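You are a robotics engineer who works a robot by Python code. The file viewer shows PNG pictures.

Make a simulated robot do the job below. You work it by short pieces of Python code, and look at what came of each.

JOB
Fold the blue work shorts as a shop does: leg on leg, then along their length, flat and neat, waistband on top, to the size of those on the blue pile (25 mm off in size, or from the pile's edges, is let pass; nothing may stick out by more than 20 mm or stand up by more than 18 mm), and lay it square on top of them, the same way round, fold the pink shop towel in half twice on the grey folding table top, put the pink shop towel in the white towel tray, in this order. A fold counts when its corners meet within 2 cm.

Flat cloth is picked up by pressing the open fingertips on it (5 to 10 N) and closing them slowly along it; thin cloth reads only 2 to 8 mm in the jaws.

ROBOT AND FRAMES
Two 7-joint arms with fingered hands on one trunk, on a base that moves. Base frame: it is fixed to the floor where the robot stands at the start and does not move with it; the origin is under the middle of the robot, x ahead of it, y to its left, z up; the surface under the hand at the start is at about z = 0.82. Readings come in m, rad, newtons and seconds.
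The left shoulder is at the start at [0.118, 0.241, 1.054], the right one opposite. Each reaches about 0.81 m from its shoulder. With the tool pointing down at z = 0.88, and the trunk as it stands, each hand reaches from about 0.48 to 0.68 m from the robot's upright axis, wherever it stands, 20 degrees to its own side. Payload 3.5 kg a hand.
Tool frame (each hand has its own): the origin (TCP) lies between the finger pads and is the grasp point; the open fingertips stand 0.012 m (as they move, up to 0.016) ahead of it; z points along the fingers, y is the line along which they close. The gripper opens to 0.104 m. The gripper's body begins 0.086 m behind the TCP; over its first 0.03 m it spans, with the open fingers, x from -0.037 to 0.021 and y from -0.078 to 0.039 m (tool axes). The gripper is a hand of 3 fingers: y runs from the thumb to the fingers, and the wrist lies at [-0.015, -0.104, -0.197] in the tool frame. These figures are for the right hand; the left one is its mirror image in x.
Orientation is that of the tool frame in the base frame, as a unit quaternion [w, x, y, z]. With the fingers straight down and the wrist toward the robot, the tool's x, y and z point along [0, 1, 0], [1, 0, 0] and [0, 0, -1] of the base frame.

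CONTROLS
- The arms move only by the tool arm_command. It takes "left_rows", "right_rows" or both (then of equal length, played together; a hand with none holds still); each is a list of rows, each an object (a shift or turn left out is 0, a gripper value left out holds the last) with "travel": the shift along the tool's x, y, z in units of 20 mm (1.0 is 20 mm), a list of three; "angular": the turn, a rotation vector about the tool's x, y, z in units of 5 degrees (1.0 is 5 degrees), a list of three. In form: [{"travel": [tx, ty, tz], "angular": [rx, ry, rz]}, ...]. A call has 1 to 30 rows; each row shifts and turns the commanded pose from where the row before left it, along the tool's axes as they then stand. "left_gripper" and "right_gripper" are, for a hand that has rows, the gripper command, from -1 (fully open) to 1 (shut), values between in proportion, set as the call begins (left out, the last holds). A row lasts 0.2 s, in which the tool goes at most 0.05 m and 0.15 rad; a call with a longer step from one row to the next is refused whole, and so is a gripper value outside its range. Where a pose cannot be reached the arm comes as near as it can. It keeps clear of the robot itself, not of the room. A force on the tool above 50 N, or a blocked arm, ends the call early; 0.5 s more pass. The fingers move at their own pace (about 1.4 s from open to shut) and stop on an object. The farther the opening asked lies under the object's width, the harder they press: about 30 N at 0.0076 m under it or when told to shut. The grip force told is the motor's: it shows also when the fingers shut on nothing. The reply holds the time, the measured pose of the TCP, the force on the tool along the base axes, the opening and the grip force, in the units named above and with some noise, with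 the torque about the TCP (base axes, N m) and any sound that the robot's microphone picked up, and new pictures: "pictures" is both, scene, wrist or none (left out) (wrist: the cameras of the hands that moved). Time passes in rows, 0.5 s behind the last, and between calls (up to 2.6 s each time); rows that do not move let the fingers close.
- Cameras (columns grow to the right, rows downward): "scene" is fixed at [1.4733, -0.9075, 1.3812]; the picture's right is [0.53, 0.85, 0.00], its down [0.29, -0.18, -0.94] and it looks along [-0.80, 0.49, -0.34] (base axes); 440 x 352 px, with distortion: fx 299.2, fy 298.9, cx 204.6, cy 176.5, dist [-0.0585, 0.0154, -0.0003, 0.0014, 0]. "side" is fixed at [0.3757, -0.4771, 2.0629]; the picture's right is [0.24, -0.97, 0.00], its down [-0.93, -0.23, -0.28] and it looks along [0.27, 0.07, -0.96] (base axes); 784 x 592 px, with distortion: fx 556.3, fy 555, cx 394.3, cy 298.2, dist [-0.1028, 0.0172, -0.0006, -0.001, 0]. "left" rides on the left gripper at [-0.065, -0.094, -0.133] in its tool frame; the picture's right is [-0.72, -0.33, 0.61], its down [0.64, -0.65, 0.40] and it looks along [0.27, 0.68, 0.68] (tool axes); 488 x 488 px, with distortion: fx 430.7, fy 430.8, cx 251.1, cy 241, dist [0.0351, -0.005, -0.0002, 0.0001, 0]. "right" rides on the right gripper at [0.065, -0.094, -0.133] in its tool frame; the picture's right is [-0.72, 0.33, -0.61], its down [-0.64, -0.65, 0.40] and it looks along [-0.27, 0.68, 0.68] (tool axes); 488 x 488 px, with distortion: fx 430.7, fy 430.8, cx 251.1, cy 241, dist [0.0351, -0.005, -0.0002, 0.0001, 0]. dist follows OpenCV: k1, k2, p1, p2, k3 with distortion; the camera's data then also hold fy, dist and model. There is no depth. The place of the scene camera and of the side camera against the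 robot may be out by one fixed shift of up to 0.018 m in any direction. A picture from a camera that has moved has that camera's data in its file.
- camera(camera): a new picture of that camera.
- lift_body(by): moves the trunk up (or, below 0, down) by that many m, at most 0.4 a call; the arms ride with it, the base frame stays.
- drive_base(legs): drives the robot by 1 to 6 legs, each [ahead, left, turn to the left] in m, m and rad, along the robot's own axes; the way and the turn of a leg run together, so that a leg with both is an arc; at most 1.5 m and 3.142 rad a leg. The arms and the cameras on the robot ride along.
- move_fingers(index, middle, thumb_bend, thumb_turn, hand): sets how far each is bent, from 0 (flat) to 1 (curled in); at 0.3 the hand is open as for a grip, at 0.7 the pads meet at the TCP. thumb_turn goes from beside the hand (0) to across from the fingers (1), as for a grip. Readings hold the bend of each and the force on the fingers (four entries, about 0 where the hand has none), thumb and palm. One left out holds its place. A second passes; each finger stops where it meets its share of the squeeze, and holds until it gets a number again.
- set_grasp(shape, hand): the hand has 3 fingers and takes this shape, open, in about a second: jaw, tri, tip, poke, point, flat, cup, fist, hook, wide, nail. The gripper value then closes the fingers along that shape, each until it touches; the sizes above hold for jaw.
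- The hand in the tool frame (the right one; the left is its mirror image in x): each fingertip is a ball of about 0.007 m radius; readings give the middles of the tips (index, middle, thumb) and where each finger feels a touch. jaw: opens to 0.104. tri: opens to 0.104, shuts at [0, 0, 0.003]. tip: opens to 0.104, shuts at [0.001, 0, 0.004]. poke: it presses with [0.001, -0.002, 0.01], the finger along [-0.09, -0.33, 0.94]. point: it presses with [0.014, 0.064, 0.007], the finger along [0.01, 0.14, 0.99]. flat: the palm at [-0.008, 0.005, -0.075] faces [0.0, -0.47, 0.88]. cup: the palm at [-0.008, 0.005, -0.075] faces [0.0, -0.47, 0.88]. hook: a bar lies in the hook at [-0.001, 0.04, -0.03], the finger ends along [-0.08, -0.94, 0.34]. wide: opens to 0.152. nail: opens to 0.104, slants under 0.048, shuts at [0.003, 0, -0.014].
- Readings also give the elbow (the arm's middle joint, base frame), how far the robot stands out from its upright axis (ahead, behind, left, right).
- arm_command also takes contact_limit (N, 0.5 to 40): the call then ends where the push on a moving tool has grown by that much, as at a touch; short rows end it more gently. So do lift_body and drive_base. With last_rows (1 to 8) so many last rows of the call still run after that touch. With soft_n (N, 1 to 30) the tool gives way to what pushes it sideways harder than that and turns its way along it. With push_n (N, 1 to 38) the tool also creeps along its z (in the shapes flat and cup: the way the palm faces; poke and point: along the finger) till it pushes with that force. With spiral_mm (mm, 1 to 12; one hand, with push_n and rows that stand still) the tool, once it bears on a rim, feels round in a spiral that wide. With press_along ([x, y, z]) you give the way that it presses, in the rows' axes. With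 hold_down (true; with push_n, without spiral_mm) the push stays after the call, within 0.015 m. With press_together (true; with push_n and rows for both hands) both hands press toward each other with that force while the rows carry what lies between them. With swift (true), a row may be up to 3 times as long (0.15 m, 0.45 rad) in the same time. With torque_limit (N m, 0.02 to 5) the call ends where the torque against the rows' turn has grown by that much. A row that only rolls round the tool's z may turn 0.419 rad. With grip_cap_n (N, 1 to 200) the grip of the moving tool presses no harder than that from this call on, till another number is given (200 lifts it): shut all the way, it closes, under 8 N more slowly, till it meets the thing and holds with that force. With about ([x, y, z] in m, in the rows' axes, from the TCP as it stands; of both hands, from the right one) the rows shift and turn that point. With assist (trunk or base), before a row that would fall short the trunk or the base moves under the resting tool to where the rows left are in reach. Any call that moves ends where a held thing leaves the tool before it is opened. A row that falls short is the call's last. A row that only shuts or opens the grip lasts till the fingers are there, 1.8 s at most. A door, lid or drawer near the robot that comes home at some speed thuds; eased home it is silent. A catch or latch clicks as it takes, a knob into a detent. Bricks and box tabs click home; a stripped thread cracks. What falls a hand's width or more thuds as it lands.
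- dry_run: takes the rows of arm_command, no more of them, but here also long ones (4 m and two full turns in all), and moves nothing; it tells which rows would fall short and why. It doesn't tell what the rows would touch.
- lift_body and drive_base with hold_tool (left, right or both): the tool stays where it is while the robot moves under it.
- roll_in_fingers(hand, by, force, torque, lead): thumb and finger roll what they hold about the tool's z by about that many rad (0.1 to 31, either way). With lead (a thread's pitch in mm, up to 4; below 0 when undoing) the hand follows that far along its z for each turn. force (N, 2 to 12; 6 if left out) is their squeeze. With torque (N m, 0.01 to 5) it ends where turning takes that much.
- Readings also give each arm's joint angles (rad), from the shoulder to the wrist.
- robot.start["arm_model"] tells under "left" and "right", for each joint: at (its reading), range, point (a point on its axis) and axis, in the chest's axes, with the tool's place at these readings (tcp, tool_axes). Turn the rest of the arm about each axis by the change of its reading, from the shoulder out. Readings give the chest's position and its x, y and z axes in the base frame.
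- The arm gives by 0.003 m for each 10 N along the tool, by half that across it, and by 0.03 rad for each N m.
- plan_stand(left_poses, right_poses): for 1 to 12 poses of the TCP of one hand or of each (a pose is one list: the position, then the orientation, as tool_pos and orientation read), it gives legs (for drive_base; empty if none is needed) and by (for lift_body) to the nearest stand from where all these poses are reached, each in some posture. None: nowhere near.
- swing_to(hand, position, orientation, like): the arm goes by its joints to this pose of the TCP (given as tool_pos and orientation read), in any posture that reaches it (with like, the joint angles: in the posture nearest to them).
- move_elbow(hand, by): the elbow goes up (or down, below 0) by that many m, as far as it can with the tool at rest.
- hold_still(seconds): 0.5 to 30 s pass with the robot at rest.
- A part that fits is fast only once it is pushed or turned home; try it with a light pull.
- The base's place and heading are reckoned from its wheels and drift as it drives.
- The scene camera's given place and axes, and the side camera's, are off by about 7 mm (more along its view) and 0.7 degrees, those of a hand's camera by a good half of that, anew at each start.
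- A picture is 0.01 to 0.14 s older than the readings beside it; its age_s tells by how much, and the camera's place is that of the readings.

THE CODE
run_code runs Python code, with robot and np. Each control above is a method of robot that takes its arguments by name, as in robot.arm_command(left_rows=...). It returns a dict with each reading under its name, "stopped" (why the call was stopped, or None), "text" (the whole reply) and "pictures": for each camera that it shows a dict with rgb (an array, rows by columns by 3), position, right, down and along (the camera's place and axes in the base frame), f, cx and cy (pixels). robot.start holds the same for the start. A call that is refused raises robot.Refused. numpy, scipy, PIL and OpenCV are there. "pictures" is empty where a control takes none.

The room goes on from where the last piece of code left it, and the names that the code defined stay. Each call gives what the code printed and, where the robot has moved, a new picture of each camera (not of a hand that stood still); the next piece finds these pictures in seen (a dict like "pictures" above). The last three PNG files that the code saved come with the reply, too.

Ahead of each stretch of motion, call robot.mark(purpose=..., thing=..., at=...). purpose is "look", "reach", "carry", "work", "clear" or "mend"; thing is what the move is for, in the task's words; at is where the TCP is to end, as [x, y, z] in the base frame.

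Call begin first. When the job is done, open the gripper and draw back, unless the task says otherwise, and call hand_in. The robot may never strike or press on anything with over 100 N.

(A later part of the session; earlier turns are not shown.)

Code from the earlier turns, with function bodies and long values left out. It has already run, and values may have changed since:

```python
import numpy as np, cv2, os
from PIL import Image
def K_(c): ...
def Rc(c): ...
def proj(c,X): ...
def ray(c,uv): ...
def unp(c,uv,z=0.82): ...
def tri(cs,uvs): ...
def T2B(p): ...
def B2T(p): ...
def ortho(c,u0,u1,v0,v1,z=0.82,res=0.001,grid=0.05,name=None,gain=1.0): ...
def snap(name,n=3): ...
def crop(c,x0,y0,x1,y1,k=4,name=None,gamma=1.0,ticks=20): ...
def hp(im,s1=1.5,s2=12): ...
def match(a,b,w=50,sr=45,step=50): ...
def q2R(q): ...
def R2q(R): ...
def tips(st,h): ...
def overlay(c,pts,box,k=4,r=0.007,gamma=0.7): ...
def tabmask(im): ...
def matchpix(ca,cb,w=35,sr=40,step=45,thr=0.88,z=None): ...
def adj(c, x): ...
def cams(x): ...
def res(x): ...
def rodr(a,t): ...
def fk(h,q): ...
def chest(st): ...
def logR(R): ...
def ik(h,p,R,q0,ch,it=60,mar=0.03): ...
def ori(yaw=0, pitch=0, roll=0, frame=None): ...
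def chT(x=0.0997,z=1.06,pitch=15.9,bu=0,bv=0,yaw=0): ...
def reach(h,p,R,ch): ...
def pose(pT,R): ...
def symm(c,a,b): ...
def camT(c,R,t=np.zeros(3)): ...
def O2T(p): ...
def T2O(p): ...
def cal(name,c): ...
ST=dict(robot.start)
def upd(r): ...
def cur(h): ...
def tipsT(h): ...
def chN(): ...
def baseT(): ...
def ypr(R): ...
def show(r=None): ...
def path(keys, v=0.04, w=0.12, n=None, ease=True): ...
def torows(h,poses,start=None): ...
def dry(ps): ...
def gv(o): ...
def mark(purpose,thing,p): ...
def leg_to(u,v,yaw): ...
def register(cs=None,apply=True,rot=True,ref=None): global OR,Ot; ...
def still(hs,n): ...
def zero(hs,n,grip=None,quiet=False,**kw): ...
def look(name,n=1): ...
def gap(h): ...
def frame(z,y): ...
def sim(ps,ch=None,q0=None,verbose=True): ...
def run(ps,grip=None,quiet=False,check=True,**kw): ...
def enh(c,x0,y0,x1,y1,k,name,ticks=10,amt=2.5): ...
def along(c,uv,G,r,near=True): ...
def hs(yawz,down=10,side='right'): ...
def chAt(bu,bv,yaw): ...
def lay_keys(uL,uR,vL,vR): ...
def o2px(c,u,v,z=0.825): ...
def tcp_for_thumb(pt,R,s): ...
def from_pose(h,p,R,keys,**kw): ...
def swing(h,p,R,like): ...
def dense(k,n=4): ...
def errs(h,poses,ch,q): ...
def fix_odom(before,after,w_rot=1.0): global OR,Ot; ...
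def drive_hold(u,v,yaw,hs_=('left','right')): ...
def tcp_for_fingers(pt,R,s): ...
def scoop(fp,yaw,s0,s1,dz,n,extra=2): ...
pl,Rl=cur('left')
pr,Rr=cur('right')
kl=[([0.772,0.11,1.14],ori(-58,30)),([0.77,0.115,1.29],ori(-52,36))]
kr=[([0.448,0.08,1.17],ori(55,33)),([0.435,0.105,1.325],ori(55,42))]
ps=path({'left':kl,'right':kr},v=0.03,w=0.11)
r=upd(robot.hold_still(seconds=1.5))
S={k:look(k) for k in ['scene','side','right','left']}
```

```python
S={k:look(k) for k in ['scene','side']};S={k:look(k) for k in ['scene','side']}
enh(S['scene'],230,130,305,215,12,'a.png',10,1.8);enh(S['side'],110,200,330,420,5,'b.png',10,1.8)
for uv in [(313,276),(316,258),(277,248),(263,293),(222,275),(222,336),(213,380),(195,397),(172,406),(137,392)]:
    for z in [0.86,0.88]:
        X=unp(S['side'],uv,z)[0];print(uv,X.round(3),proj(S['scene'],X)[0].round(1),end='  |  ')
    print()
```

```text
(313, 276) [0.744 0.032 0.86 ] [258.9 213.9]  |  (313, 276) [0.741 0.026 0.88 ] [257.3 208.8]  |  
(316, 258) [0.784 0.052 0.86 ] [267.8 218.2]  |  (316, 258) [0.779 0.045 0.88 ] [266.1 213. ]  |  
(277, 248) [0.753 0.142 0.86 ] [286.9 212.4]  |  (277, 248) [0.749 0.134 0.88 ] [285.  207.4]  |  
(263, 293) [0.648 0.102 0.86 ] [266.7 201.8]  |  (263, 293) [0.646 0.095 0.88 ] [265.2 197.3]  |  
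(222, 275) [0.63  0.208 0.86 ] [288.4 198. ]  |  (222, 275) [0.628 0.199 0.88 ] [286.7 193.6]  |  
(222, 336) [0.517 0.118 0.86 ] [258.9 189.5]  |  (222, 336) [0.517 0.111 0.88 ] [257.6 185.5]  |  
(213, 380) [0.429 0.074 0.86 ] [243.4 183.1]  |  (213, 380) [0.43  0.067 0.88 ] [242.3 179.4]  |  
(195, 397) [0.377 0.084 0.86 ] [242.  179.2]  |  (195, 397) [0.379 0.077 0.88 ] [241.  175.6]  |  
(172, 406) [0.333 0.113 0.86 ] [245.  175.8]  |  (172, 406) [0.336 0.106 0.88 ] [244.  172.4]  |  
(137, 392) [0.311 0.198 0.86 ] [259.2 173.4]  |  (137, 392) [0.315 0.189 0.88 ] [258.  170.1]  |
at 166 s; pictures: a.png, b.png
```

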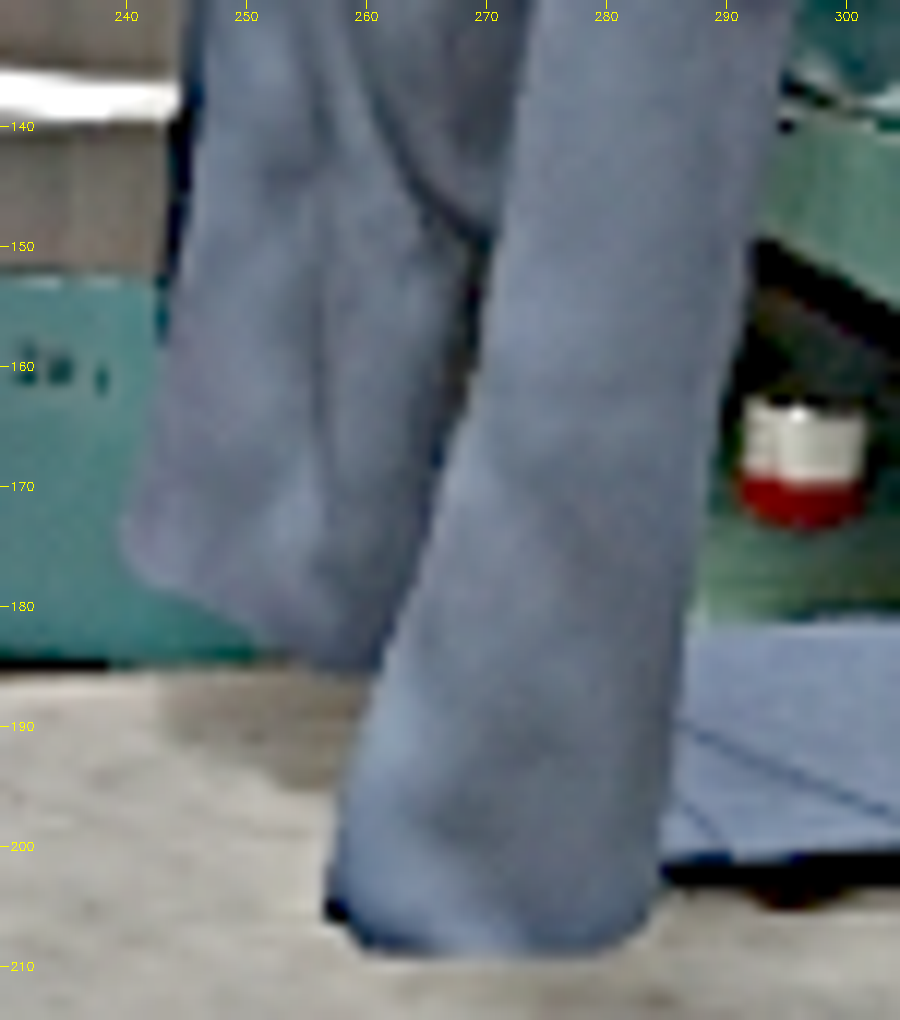

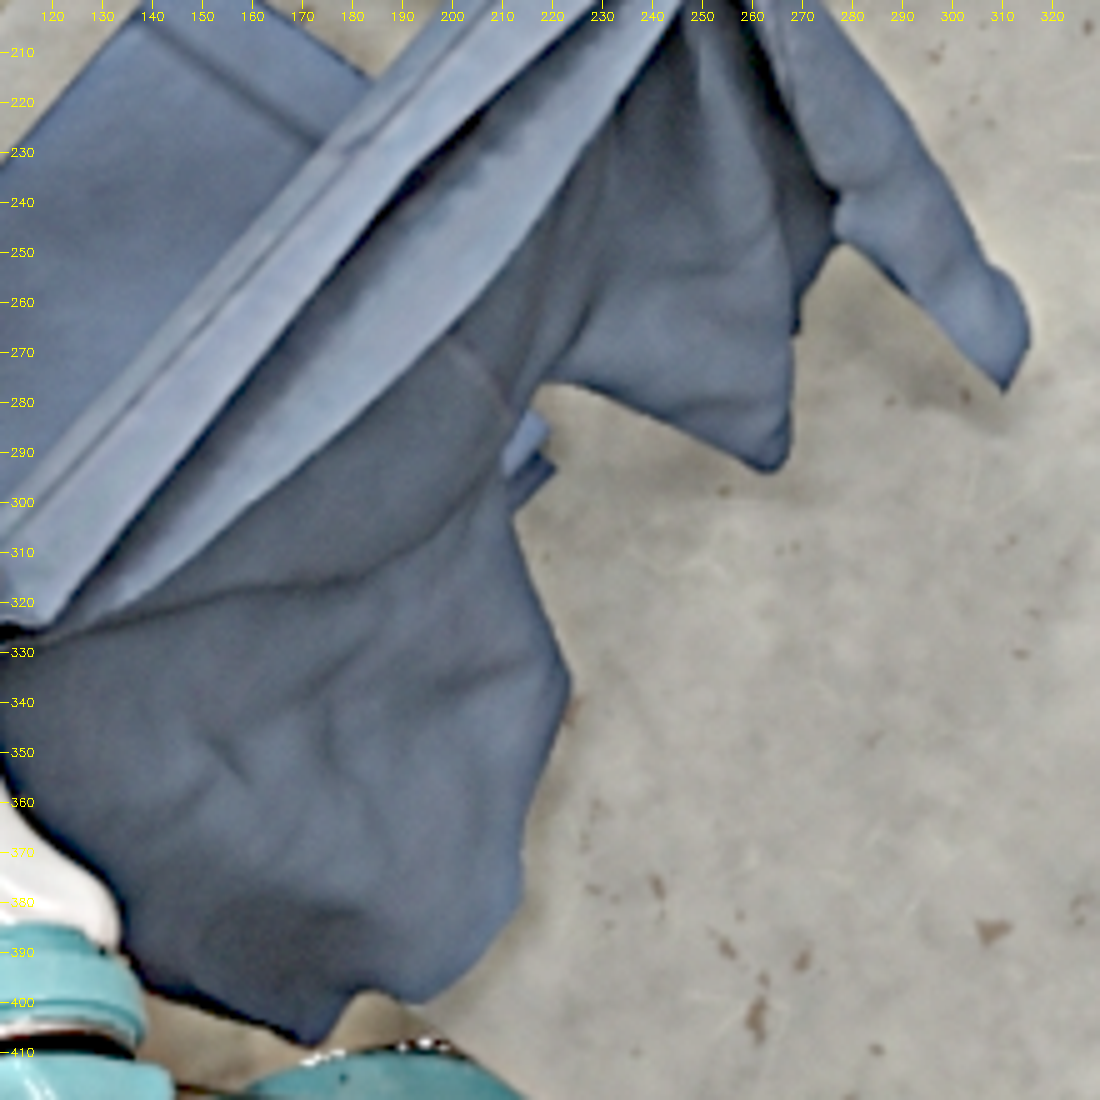

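```python
import inspect
show()
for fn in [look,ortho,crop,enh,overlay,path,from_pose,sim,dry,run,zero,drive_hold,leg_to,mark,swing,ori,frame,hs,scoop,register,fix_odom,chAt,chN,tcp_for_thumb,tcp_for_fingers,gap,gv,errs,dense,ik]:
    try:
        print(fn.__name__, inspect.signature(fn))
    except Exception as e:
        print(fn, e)
cs=look('scene',4); cd=look('side',4)
from PIL import Image
print(type(cs), cs.keys() if isinstance(cs,dict) else '')
```

```text
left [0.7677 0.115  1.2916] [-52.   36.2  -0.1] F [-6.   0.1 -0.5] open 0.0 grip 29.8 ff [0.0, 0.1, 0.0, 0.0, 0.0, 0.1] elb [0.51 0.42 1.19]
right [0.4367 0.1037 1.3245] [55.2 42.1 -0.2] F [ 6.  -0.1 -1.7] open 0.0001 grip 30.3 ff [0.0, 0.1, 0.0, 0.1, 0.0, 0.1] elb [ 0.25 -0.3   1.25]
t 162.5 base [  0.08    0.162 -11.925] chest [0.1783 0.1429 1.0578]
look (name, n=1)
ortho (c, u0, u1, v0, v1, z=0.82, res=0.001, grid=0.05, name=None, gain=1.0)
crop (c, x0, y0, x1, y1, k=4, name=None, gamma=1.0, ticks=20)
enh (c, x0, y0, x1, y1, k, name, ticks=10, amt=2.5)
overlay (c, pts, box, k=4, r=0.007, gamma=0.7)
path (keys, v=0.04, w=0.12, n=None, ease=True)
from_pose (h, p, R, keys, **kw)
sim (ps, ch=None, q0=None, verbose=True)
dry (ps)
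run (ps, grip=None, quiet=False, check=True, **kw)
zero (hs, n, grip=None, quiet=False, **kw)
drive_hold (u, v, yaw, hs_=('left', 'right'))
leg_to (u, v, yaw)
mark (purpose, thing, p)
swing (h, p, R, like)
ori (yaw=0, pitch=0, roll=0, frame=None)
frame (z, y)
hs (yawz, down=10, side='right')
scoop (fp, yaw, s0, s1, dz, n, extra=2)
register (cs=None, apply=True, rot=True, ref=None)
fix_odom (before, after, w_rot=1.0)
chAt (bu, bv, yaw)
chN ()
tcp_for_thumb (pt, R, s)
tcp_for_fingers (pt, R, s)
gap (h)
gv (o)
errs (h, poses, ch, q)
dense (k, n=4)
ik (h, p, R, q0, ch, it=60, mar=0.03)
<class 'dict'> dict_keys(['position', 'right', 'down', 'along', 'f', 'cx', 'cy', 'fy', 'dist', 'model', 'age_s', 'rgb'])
at 166 s; pictures: none, as the robot has not moved
```

```python
crop(cs,0,0,440,352,3,'a.png')
crop(cd,0,0,784,592,2,'b.png',ticks=50)
```

```text
at 166 s; pictures: a.png, b.png
```

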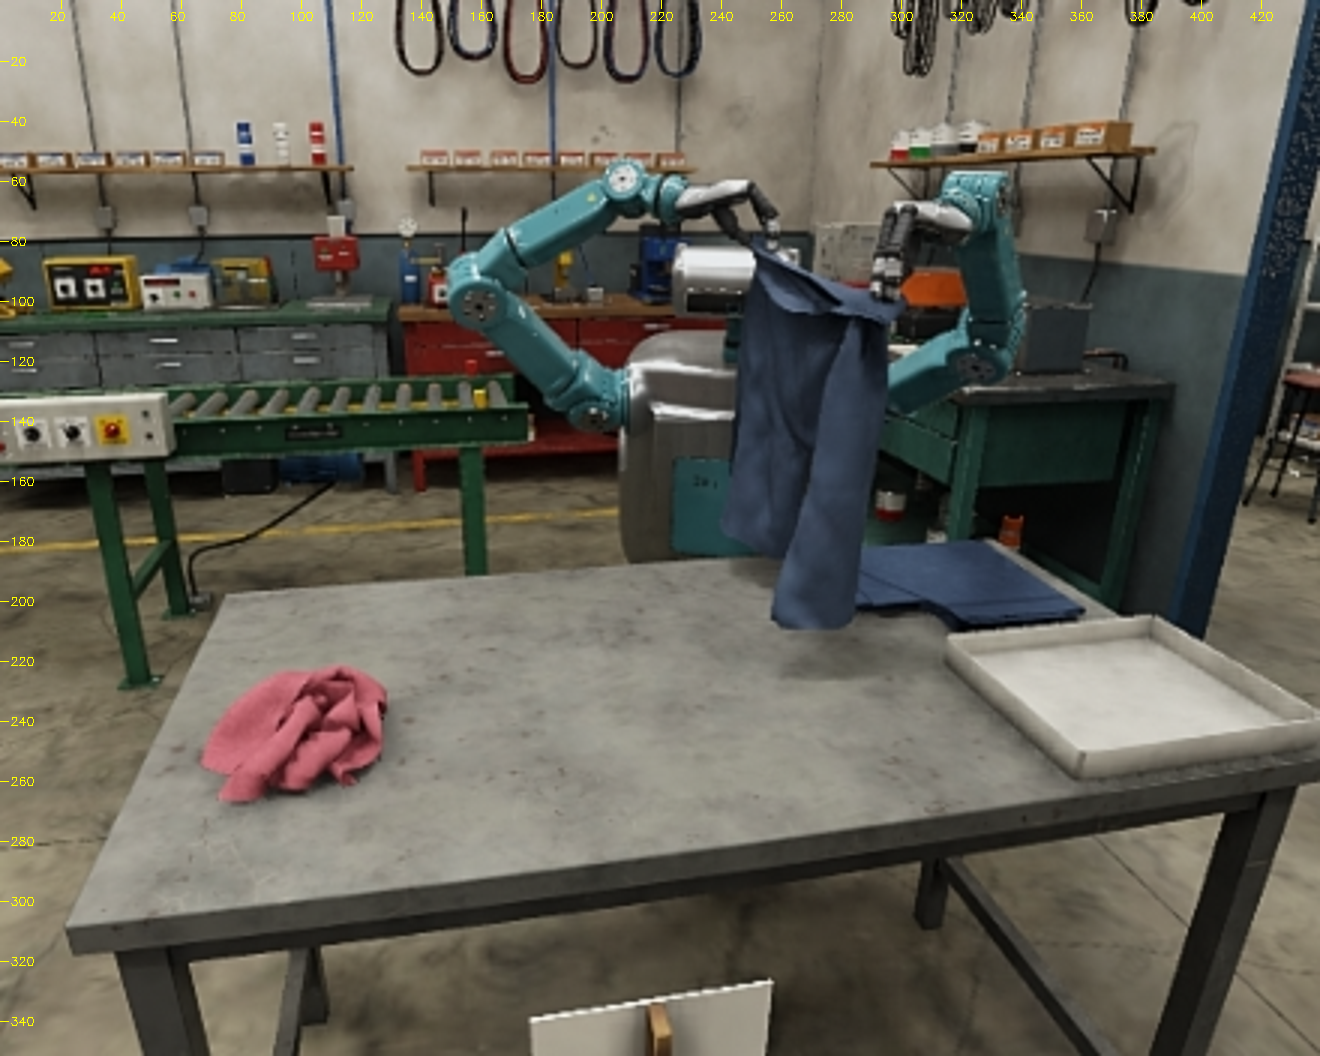

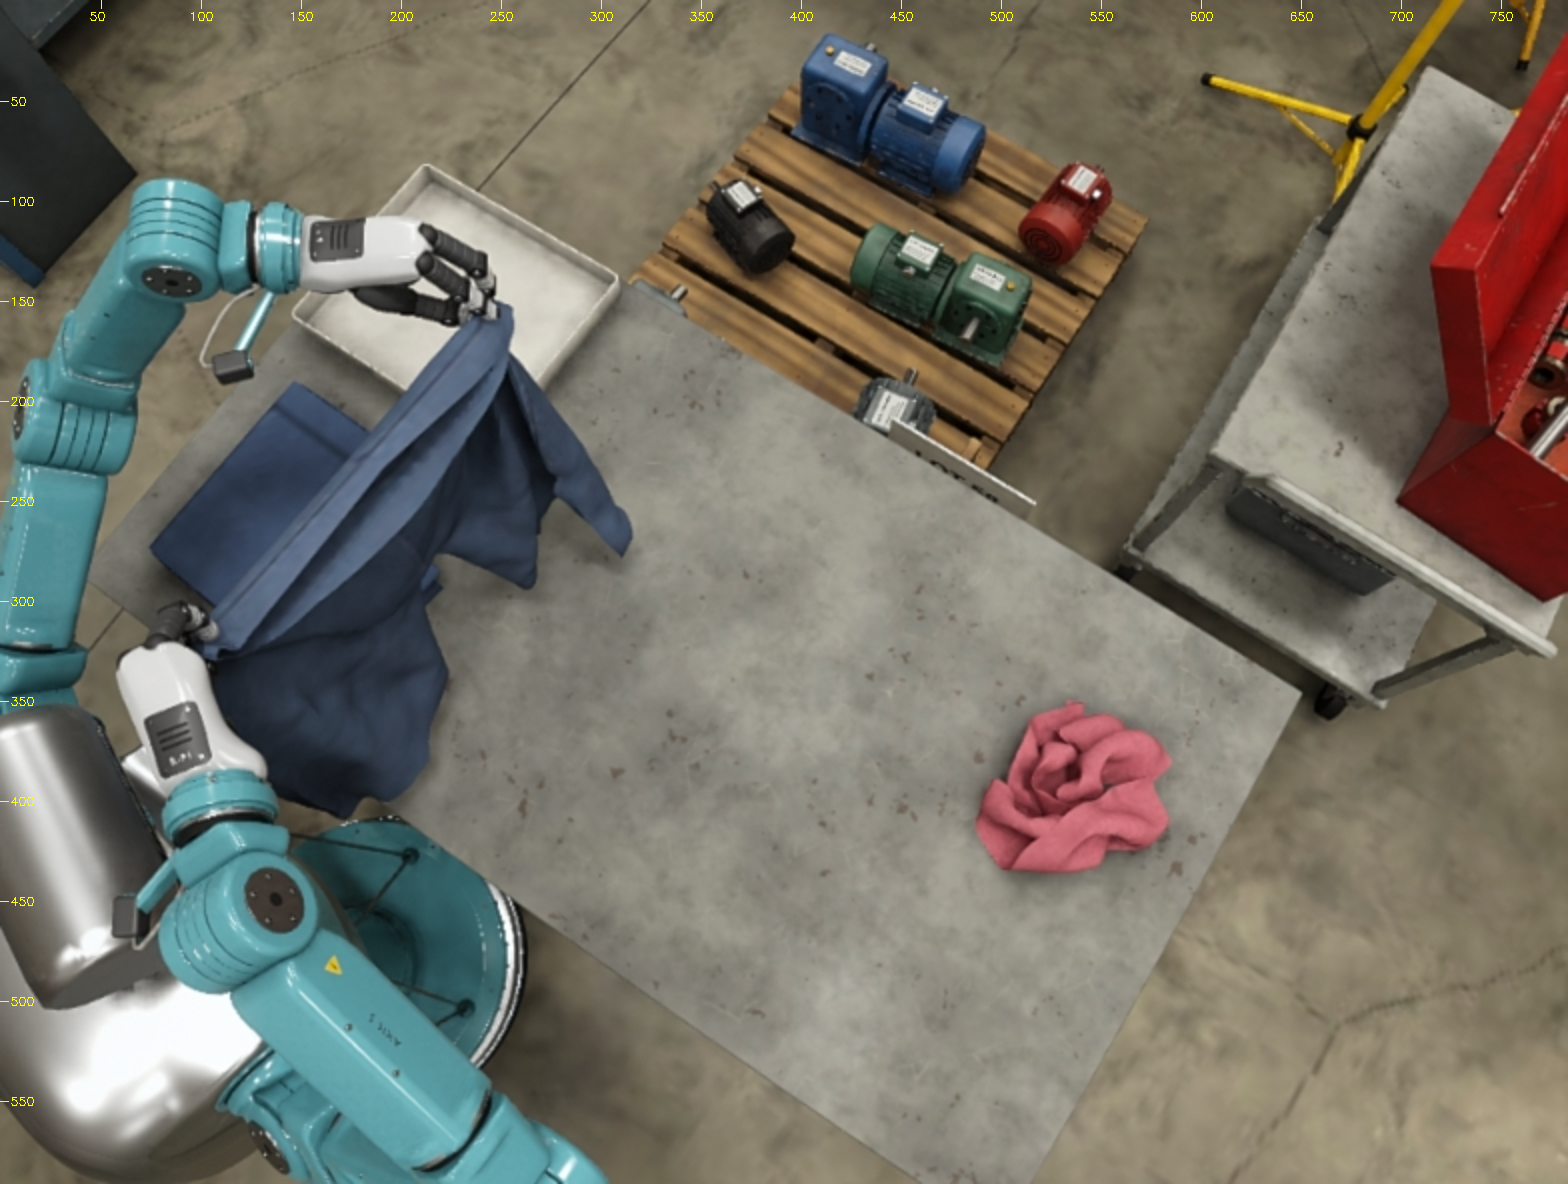

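```python
kL=[((0.822,0.145,1.245),ori(-52,34)),((0.775,0.095,1.185),ori(-53,30)),((0.752,0.045,1.15),ori(-55,27))]
kR=[((0.498,0.134,1.275),ori(53,40)),((0.451,0.082,1.212),ori(52,37)),((0.428,0.03,1.175),ori(51,34))]
ps=path({'left':kL,'right':kR},v=0.022)
sim(ps);dry(ps)
for i in range(len(ps['left'])): print(ps['left'][i][0],ps['right'][i][0],np.linalg.norm(ps['left'][i][0]-ps['right'][i][0]).round(3))
print(ST['stands out'],ST['trunk travel left (down, up)'])
```

```text
sim left err 0.0002 lowest joint over table 1.138 q [ 2.12  0.41 -1.21  1.27  1.48 -0.99  0.19] elbow [0.53 0.41 1.14]
sim right err 0.0002 lowest joint over table 1.254 q [-0.45  2.06  1.67  2.32  2.01 -0.69  0.46] elbow [ 0.2  -0.37  1.18]
dry: 13 rows; every row is in reach
left fingertips at the last pose, as now bent (base frame): [[0.717, -0.228, 1.146], [0.731, -0.219, 1.144], [0.712, -0.214, 1.139]]
right fingertips at the last pose, as now bent (base frame): [[0.408, -0.115, 1.173], [0.415, -0.13, 1.173], [0.402, -0.127, 1.165]]
[0.7793 0.1223 1.2863] [0.4495 0.1112 1.3188] 0.332
[0.7988 0.1337 1.2754] [0.4714 0.1227 1.3072] 0.329
[0.8128 0.1409 1.264 ] [0.4874 0.1299 1.2952] 0.327
[0.8206 0.1444 1.2523] [0.4964 0.1334 1.2827] 0.326
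[0.8213 0.1444 1.2402] [0.4973 0.1333 1.2699] 0.326
[0.8141 0.1378 1.227 ] [0.4901 0.1265 1.2561] 0.325
[0.8019 0.1261 1.2134] [0.4779 0.1143 1.2418] 0.325
[0.7883 0.1118 1.1999] [0.4643 0.0995 1.2277] 0.325
[0.7767 0.0976 1.1873] [0.4527 0.0847 1.2145] 0.325
[0.7686 0.0842 1.1759] [0.4446 0.0708 1.2024] 0.325
[0.7614 0.0694 1.165 ] [0.4374 0.0554 1.1909] 0.325
[0.7549 0.0534 1.1549] [0.4309 0.0387 1.1802] 0.325
[0.752 0.045 1.15 ] [0.428 0.03  1.175] 0.325
[0.708, 0.24, 0.414, 0.487] [-0.154, 0.6]
at 166 s; pictures: scene, side
```

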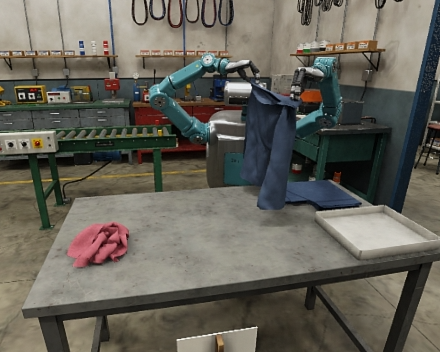

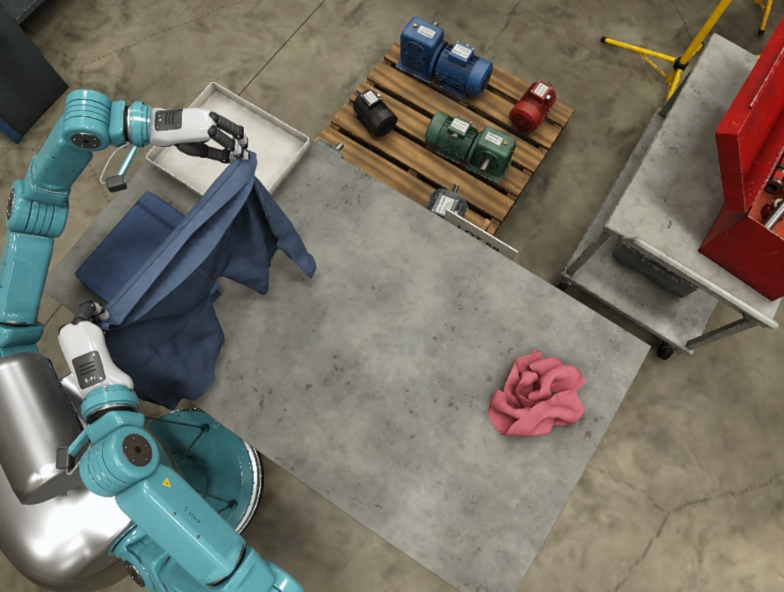

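```python
mark('work','blue work shorts',kR[-1][0])
r=run(ps)
cs=look('scene',3); cd=look('side',3)
enh(cs,200,70,360,240,6,'a.png')
enh(cd,70,140,380,430,4,'b.png',ticks=20)
```

```text
left [0.7533 0.0463 1.1481] [-54.8  26.8   0.1] F [-2.6  0.5 -0.8] open 0.0 grip 30.0 ff [0.0, 0.1, 0.1, 0.0, 0.1, 0.0] elb [0.53 0.41 1.14]
right [0.4258 0.0318 1.1729] [50.9 34.   0.5] F [ 2.3 -0.3 -1.7] open 0.0001 grip 29.4 ff [0.0, 0.0, 0.0, 0.0, 0.0, 0.0] elb [ 0.2  -0.37  1.18]
t 169.0 base [  0.08    0.162 -11.925] chest [0.1757 0.1436 1.0611]
at 170 s; pictures: scene, right, left, side, a.png, b.png
```

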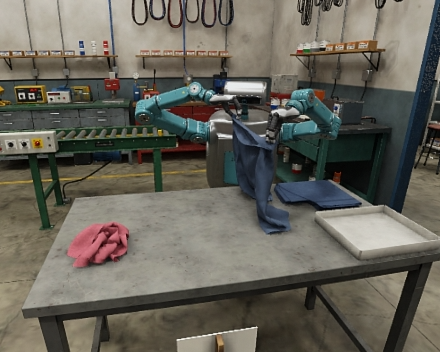

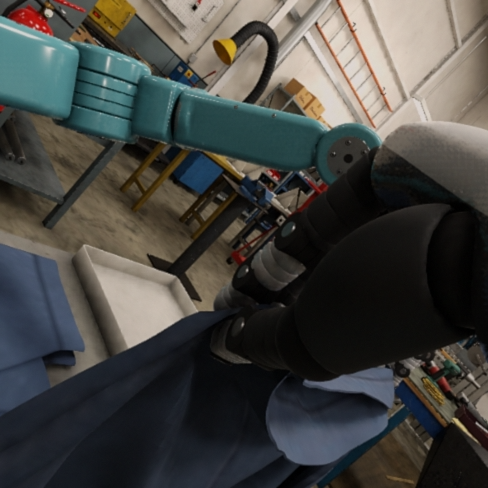

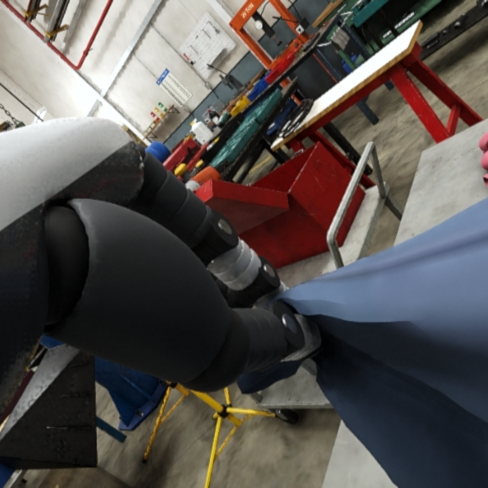

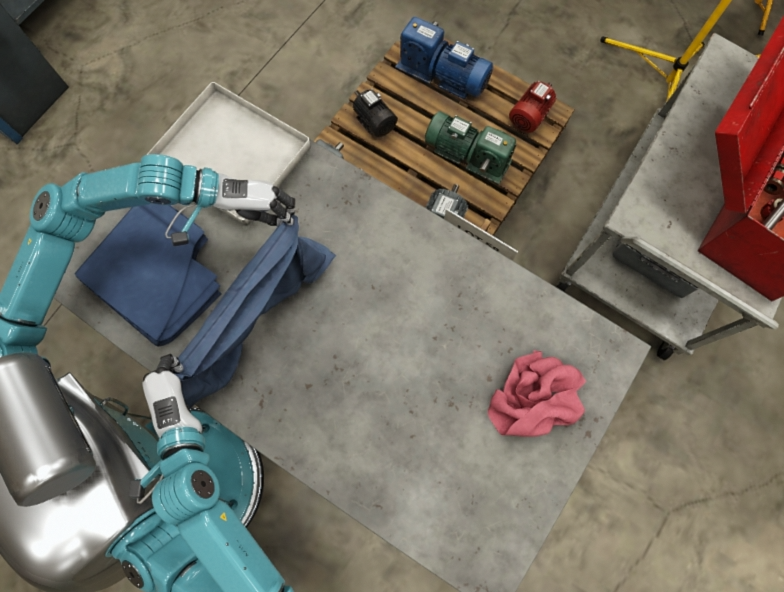

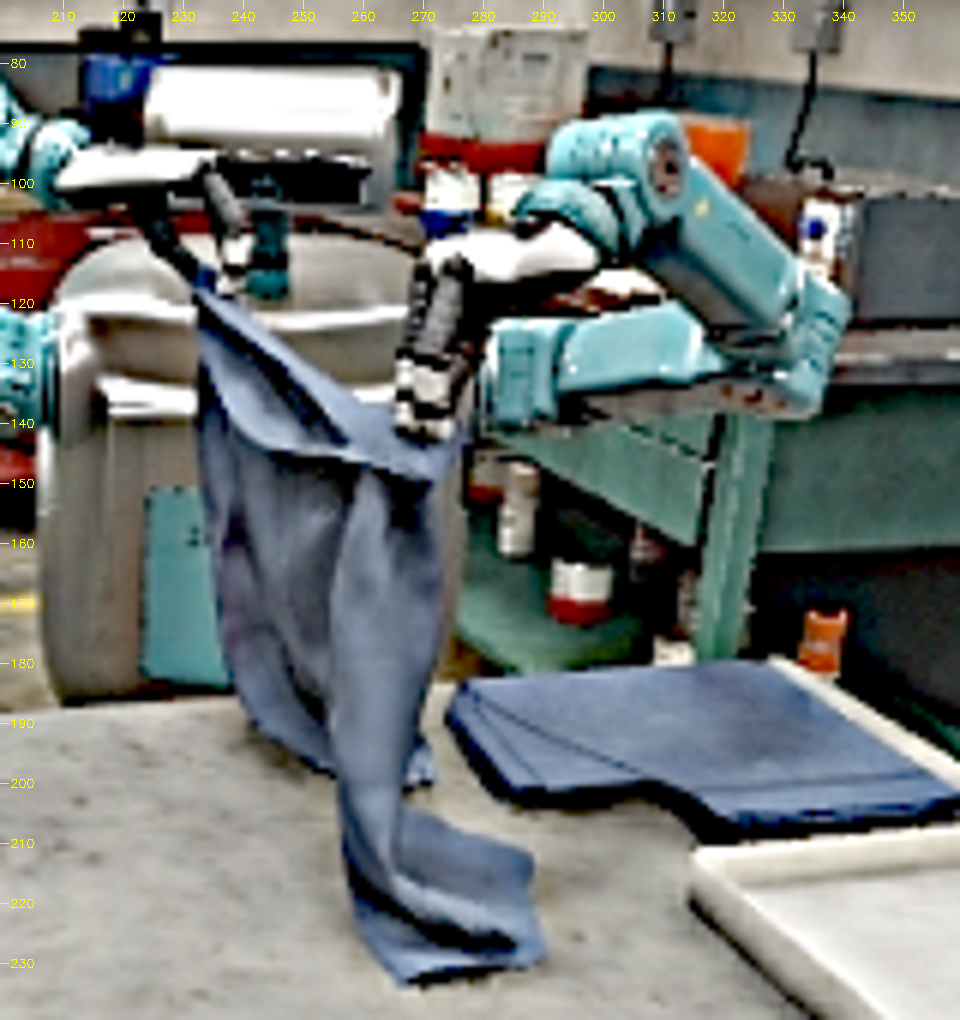

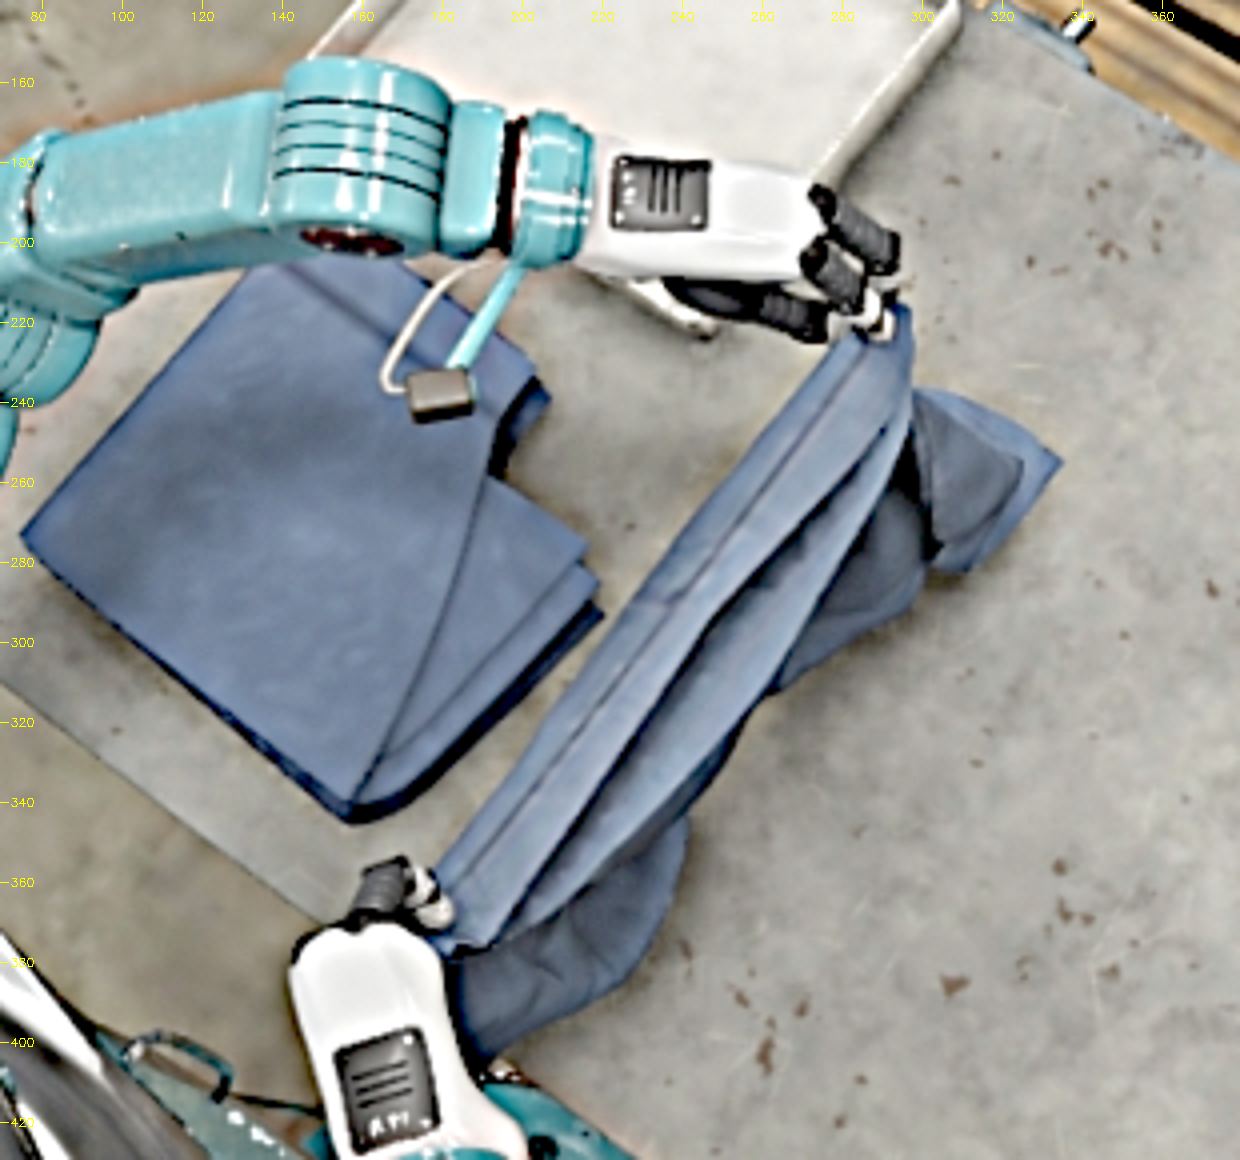

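```python
for uv in [(266,233),(290,229),(288,212),(272,200),(258,222)]: print(uv,unp(cs,np.array([uv],float),0.825))
for uv in [(335,255),(305,237),(311,282),(242,345),(225,385)]: print(uv,unp(cd,np.array([uv],float),0.825))
ortho(cs,0.3,1.0,-0.3,0.4,0.825,name='a.png',gain=1.3)
crop(cs,225,165,305,245,12,'b.png',gamma=0.6,ticks=10)
```

```text
(266, 233) [[0.8257 0.0304 0.825 ]]
(290, 229) [[0.8163 0.1277 0.825 ]]
(288, 212) [[0.6874 0.182  0.825 ]]
(272, 200) [[0.5644 0.1644 0.825 ]]
(258, 222) [[0.7435 0.0311 0.825 ]]
(335, 255) [[0.8226 0.03   0.825 ]]
(305, 237) [[0.8201 0.1167 0.825 ]]
(311, 282) [[0.7365 0.0377 0.825 ]]
(242, 345) [[0.5268 0.0801 0.825 ]]
(225, 385) [[0.4328 0.0561 0.825 ]]
at 170 s; pictures: a.png, b.png
```

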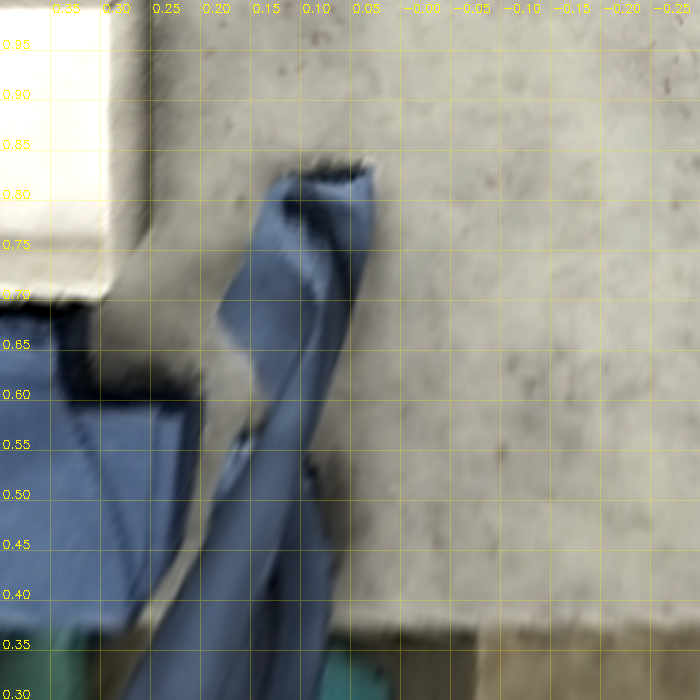

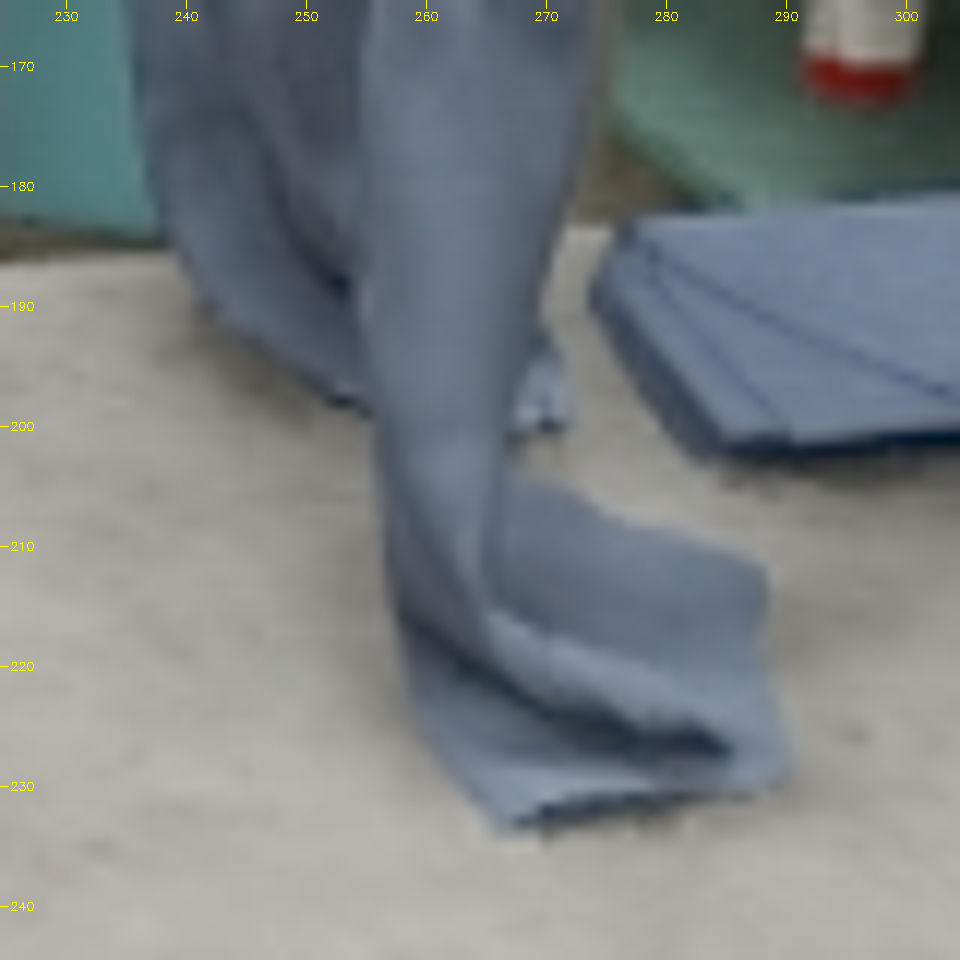

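```python
kL=[((0.755,-0.085,1.07),ori(-60,22))]
kR=[((0.431,-0.105,1.09),ori(48,28))]
ps=path({'left':kL,'right':kR},v=0.025)
o=sim(ps);dry(ps)
for b in [(0.06,-0.02,-15),(0.07,-0.05,-15),(0.06,-0.06,-10),(0.08,-0.04,-20)]:
    print('base',b)
    ch=chAt(*b)
    KL=[kL[-1],((0.762,-0.21,0.955),ori(-64,13)),((0.768,-0.285,0.85),ori(-68,3))]
    KR=[kR[-1],((0.437,-0.235,0.968),ori(46,21)),((0.441,-0.32,0.85),ori(45,15))]
    # hold-drive
    q={h:o[h] for h in o}
    b0=np.array(baseT())
    for t in np.linspace(0,1,8):
        bb=b0*(1-t)+np.array(b)*t
        for h,k in (('left',kL),('right',kR)):
            q[h],n,j=ik(h,np.array(k[-1][0]),k[-1][1],q[h],chAt(*bb),it=30,mar=0.01)
            if n>0.002: print(' hold err',h,t,n)
    sim({'left':dense(KL,5),'right':dense(KR,5)},ch,q)
```

```text
sim left err 0.0002 lowest joint over table 1.121 q [ 2.03 -0.02 -1.26  0.79  1.51 -0.89 -0.01] elbow [0.52 0.28 1.12]
sim right err 0.0003 lowest joint over table 1.215 q [-0.69  1.62  1.63  2.33  2.22 -0.89 -0.13] elbow [ 0.12 -0.4   1.08]
dry: 8 rows; every row is in reach
left fingertips at the last pose, as now bent (base frame): [[0.673, -0.351, 1.067], [0.688, -0.344, 1.067], [0.669, -0.337, 1.061]]
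right fingertips at the last pose, as now bent (base frame): [[0.366, -0.246, 1.09], [0.372, -0.261, 1.09], [0.359, -0.257, 1.083]]
base (0.06, -0.02, -15)
sim left err 0.0446 lowest joint over table 1.023 q [ 1.79 -0.34 -1.29  0.04  1.69 -0.95 -0.69] elbow [0.5  0.04 1.03]
sim right err 0.0 lowest joint over table 1.014 q [-1.02  1.75  1.11  2.32  1.68 -0.5  -0.24] elbow [ 0.11 -0.58  1.06]
base (0.07, -0.05, -15)
sim left err 0.0148 lowest joint over table 1.035 q [ 1.77 -0.14 -1.33  0.39  1.62 -0.96 -0.51] elbow [ 0.48 -0.03  1.05]
sim right err 0.0077 lowest joint over table 1.014 q [-0.95  1.8   1.03  2.41  1.44 -0.47  0.04] elbow [ 0.13 -0.61  1.07]
base (0.06, -0.06, -10)
sim left err 0.0451 lowest joint over table 1.022 q [ 1.78 -0.35 -1.3   0.09  1.72 -0.97 -0.72] elbow [0.49 0.03 1.03]
sim right err 0.017 lowest joint over table 1.014 q [-1.04  1.67  1.13  2.46  1.38 -0.53  0.07] elbow [ 0.14 -0.62  1.06]
base (0.08, -0.04, -20)
sim left err 0.0002 lowest joint over table 1.032 q [ 1.76  0.06 -1.37  0.66  1.56 -0.95 -0.31] elbow [0.55 0.03 1.03]
sim right err 0.0 lowest joint over table 1.014 q [-0.94  1.93  1.01  2.36  1.52 -0.41 -0.03] elbow [ 0.13 -0.61  1.08]
at 170 s; pictures: scene, side
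```

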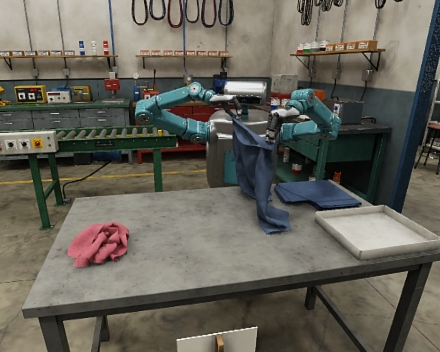

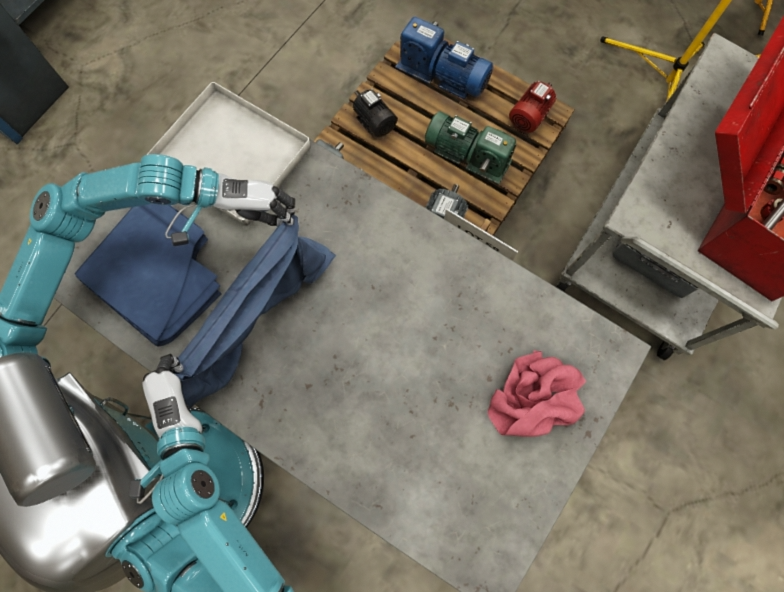

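```python
mark('work','blue work shorts',kR[-1][0])
r=run(ps)
cs=look('scene',3); cd=look('side',3)
crop(cs,170,110,310,245,7,'a.png',gamma=0.6,ticks=10)
ortho(cd,0.25,1.0,-0.35,0.4,0.825,name='b.png',gain=1.3)
```

```text
left [ 0.7552 -0.0853  1.0708] [-59.9  22.5  -0.1] F [-2.   0.2 -0.9] open 0.0 grip 30.1 ff [0.1, 0.0, 0.1, 0.1, 0.1, 0.0] elb [0.53 0.28 1.12]
right [ 0.4295 -0.1061  1.0907] [47.8 28.   0. ] F [ 2.1 -0.1 -1.7] open 0.0001 grip 30.4 ff [0.0, 0.0, 0.0, 0.1, 0.0, 0.1] elb [ 0.12 -0.39  1.08]
t 172.1 base [  0.08    0.162 -11.925] chest [0.1754 0.1438 1.0611]
at 172 s; pictures: scene, right, left, side, a.png, b.png
```

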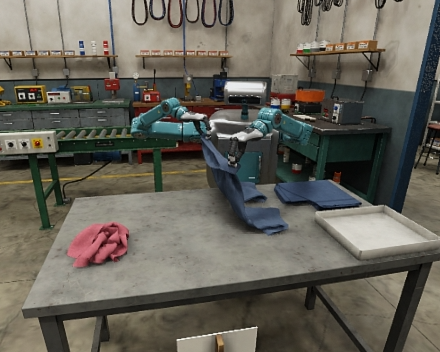

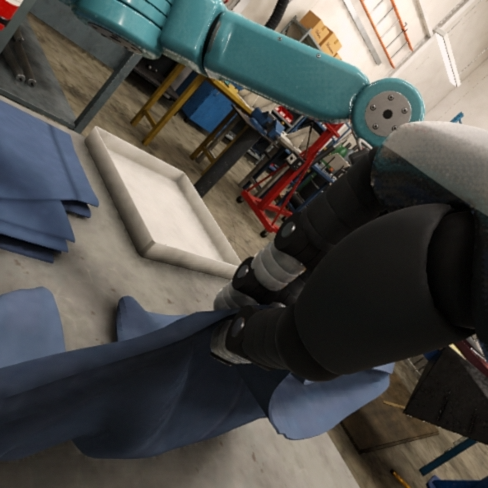

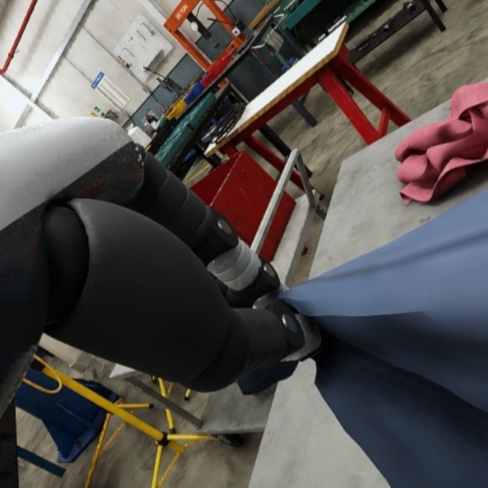

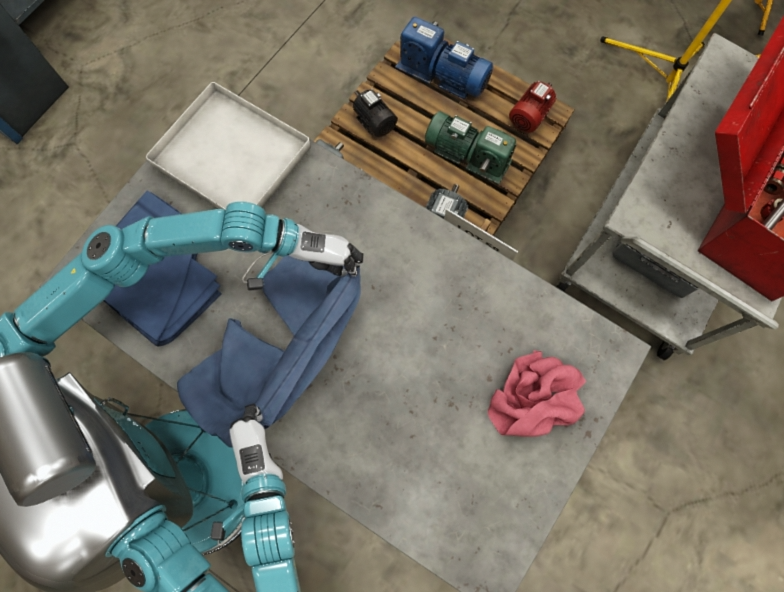

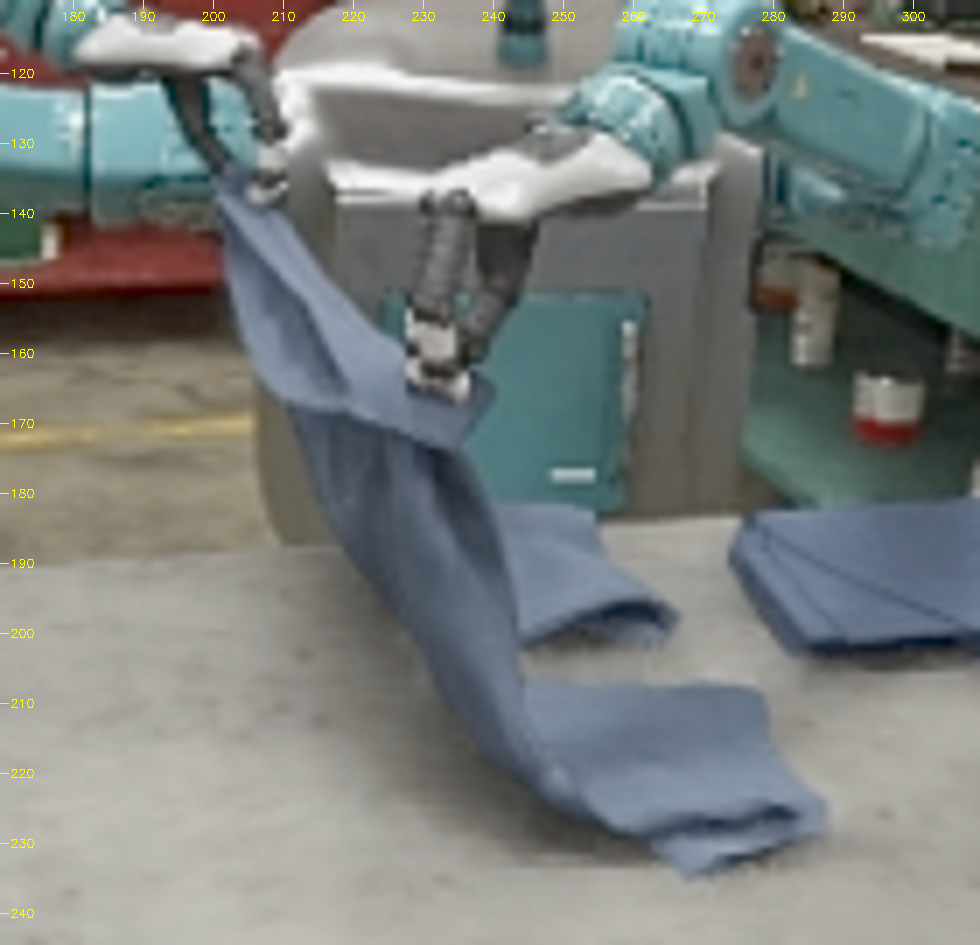

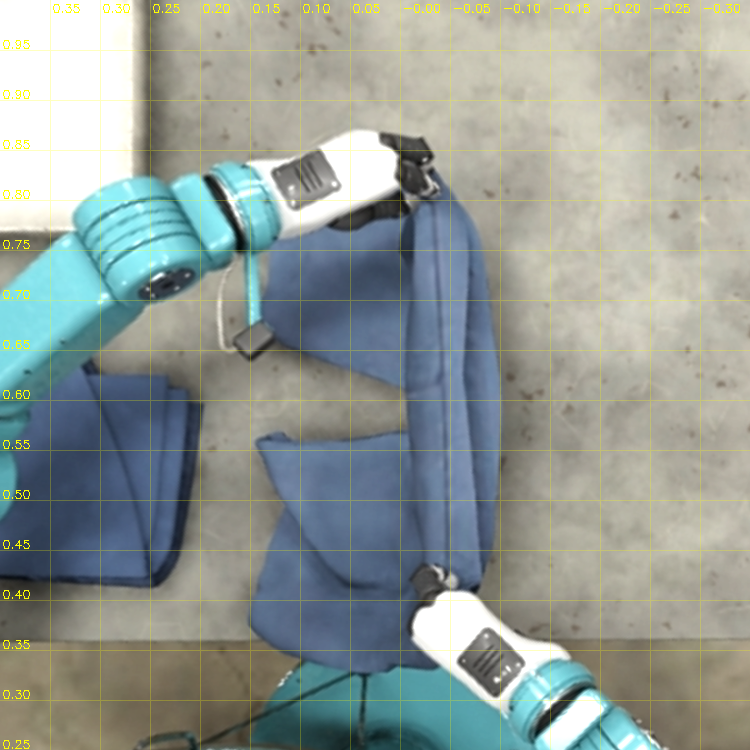

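```python
cd=look('side',6);cs=look('scene',6);cr=look('right',2)
enh(cd,165,235,335,455,6,'a.png',ticks=20,amt=2.0)
enh(cs,225,170,300,245,14,'b.png',ticks=10,amt=1.8)
crop(cr,0,240,300,488,4,'c.png',gamma=0.55)
```

```text
at 172 s; pictures: a.png, b.png, c.png
```

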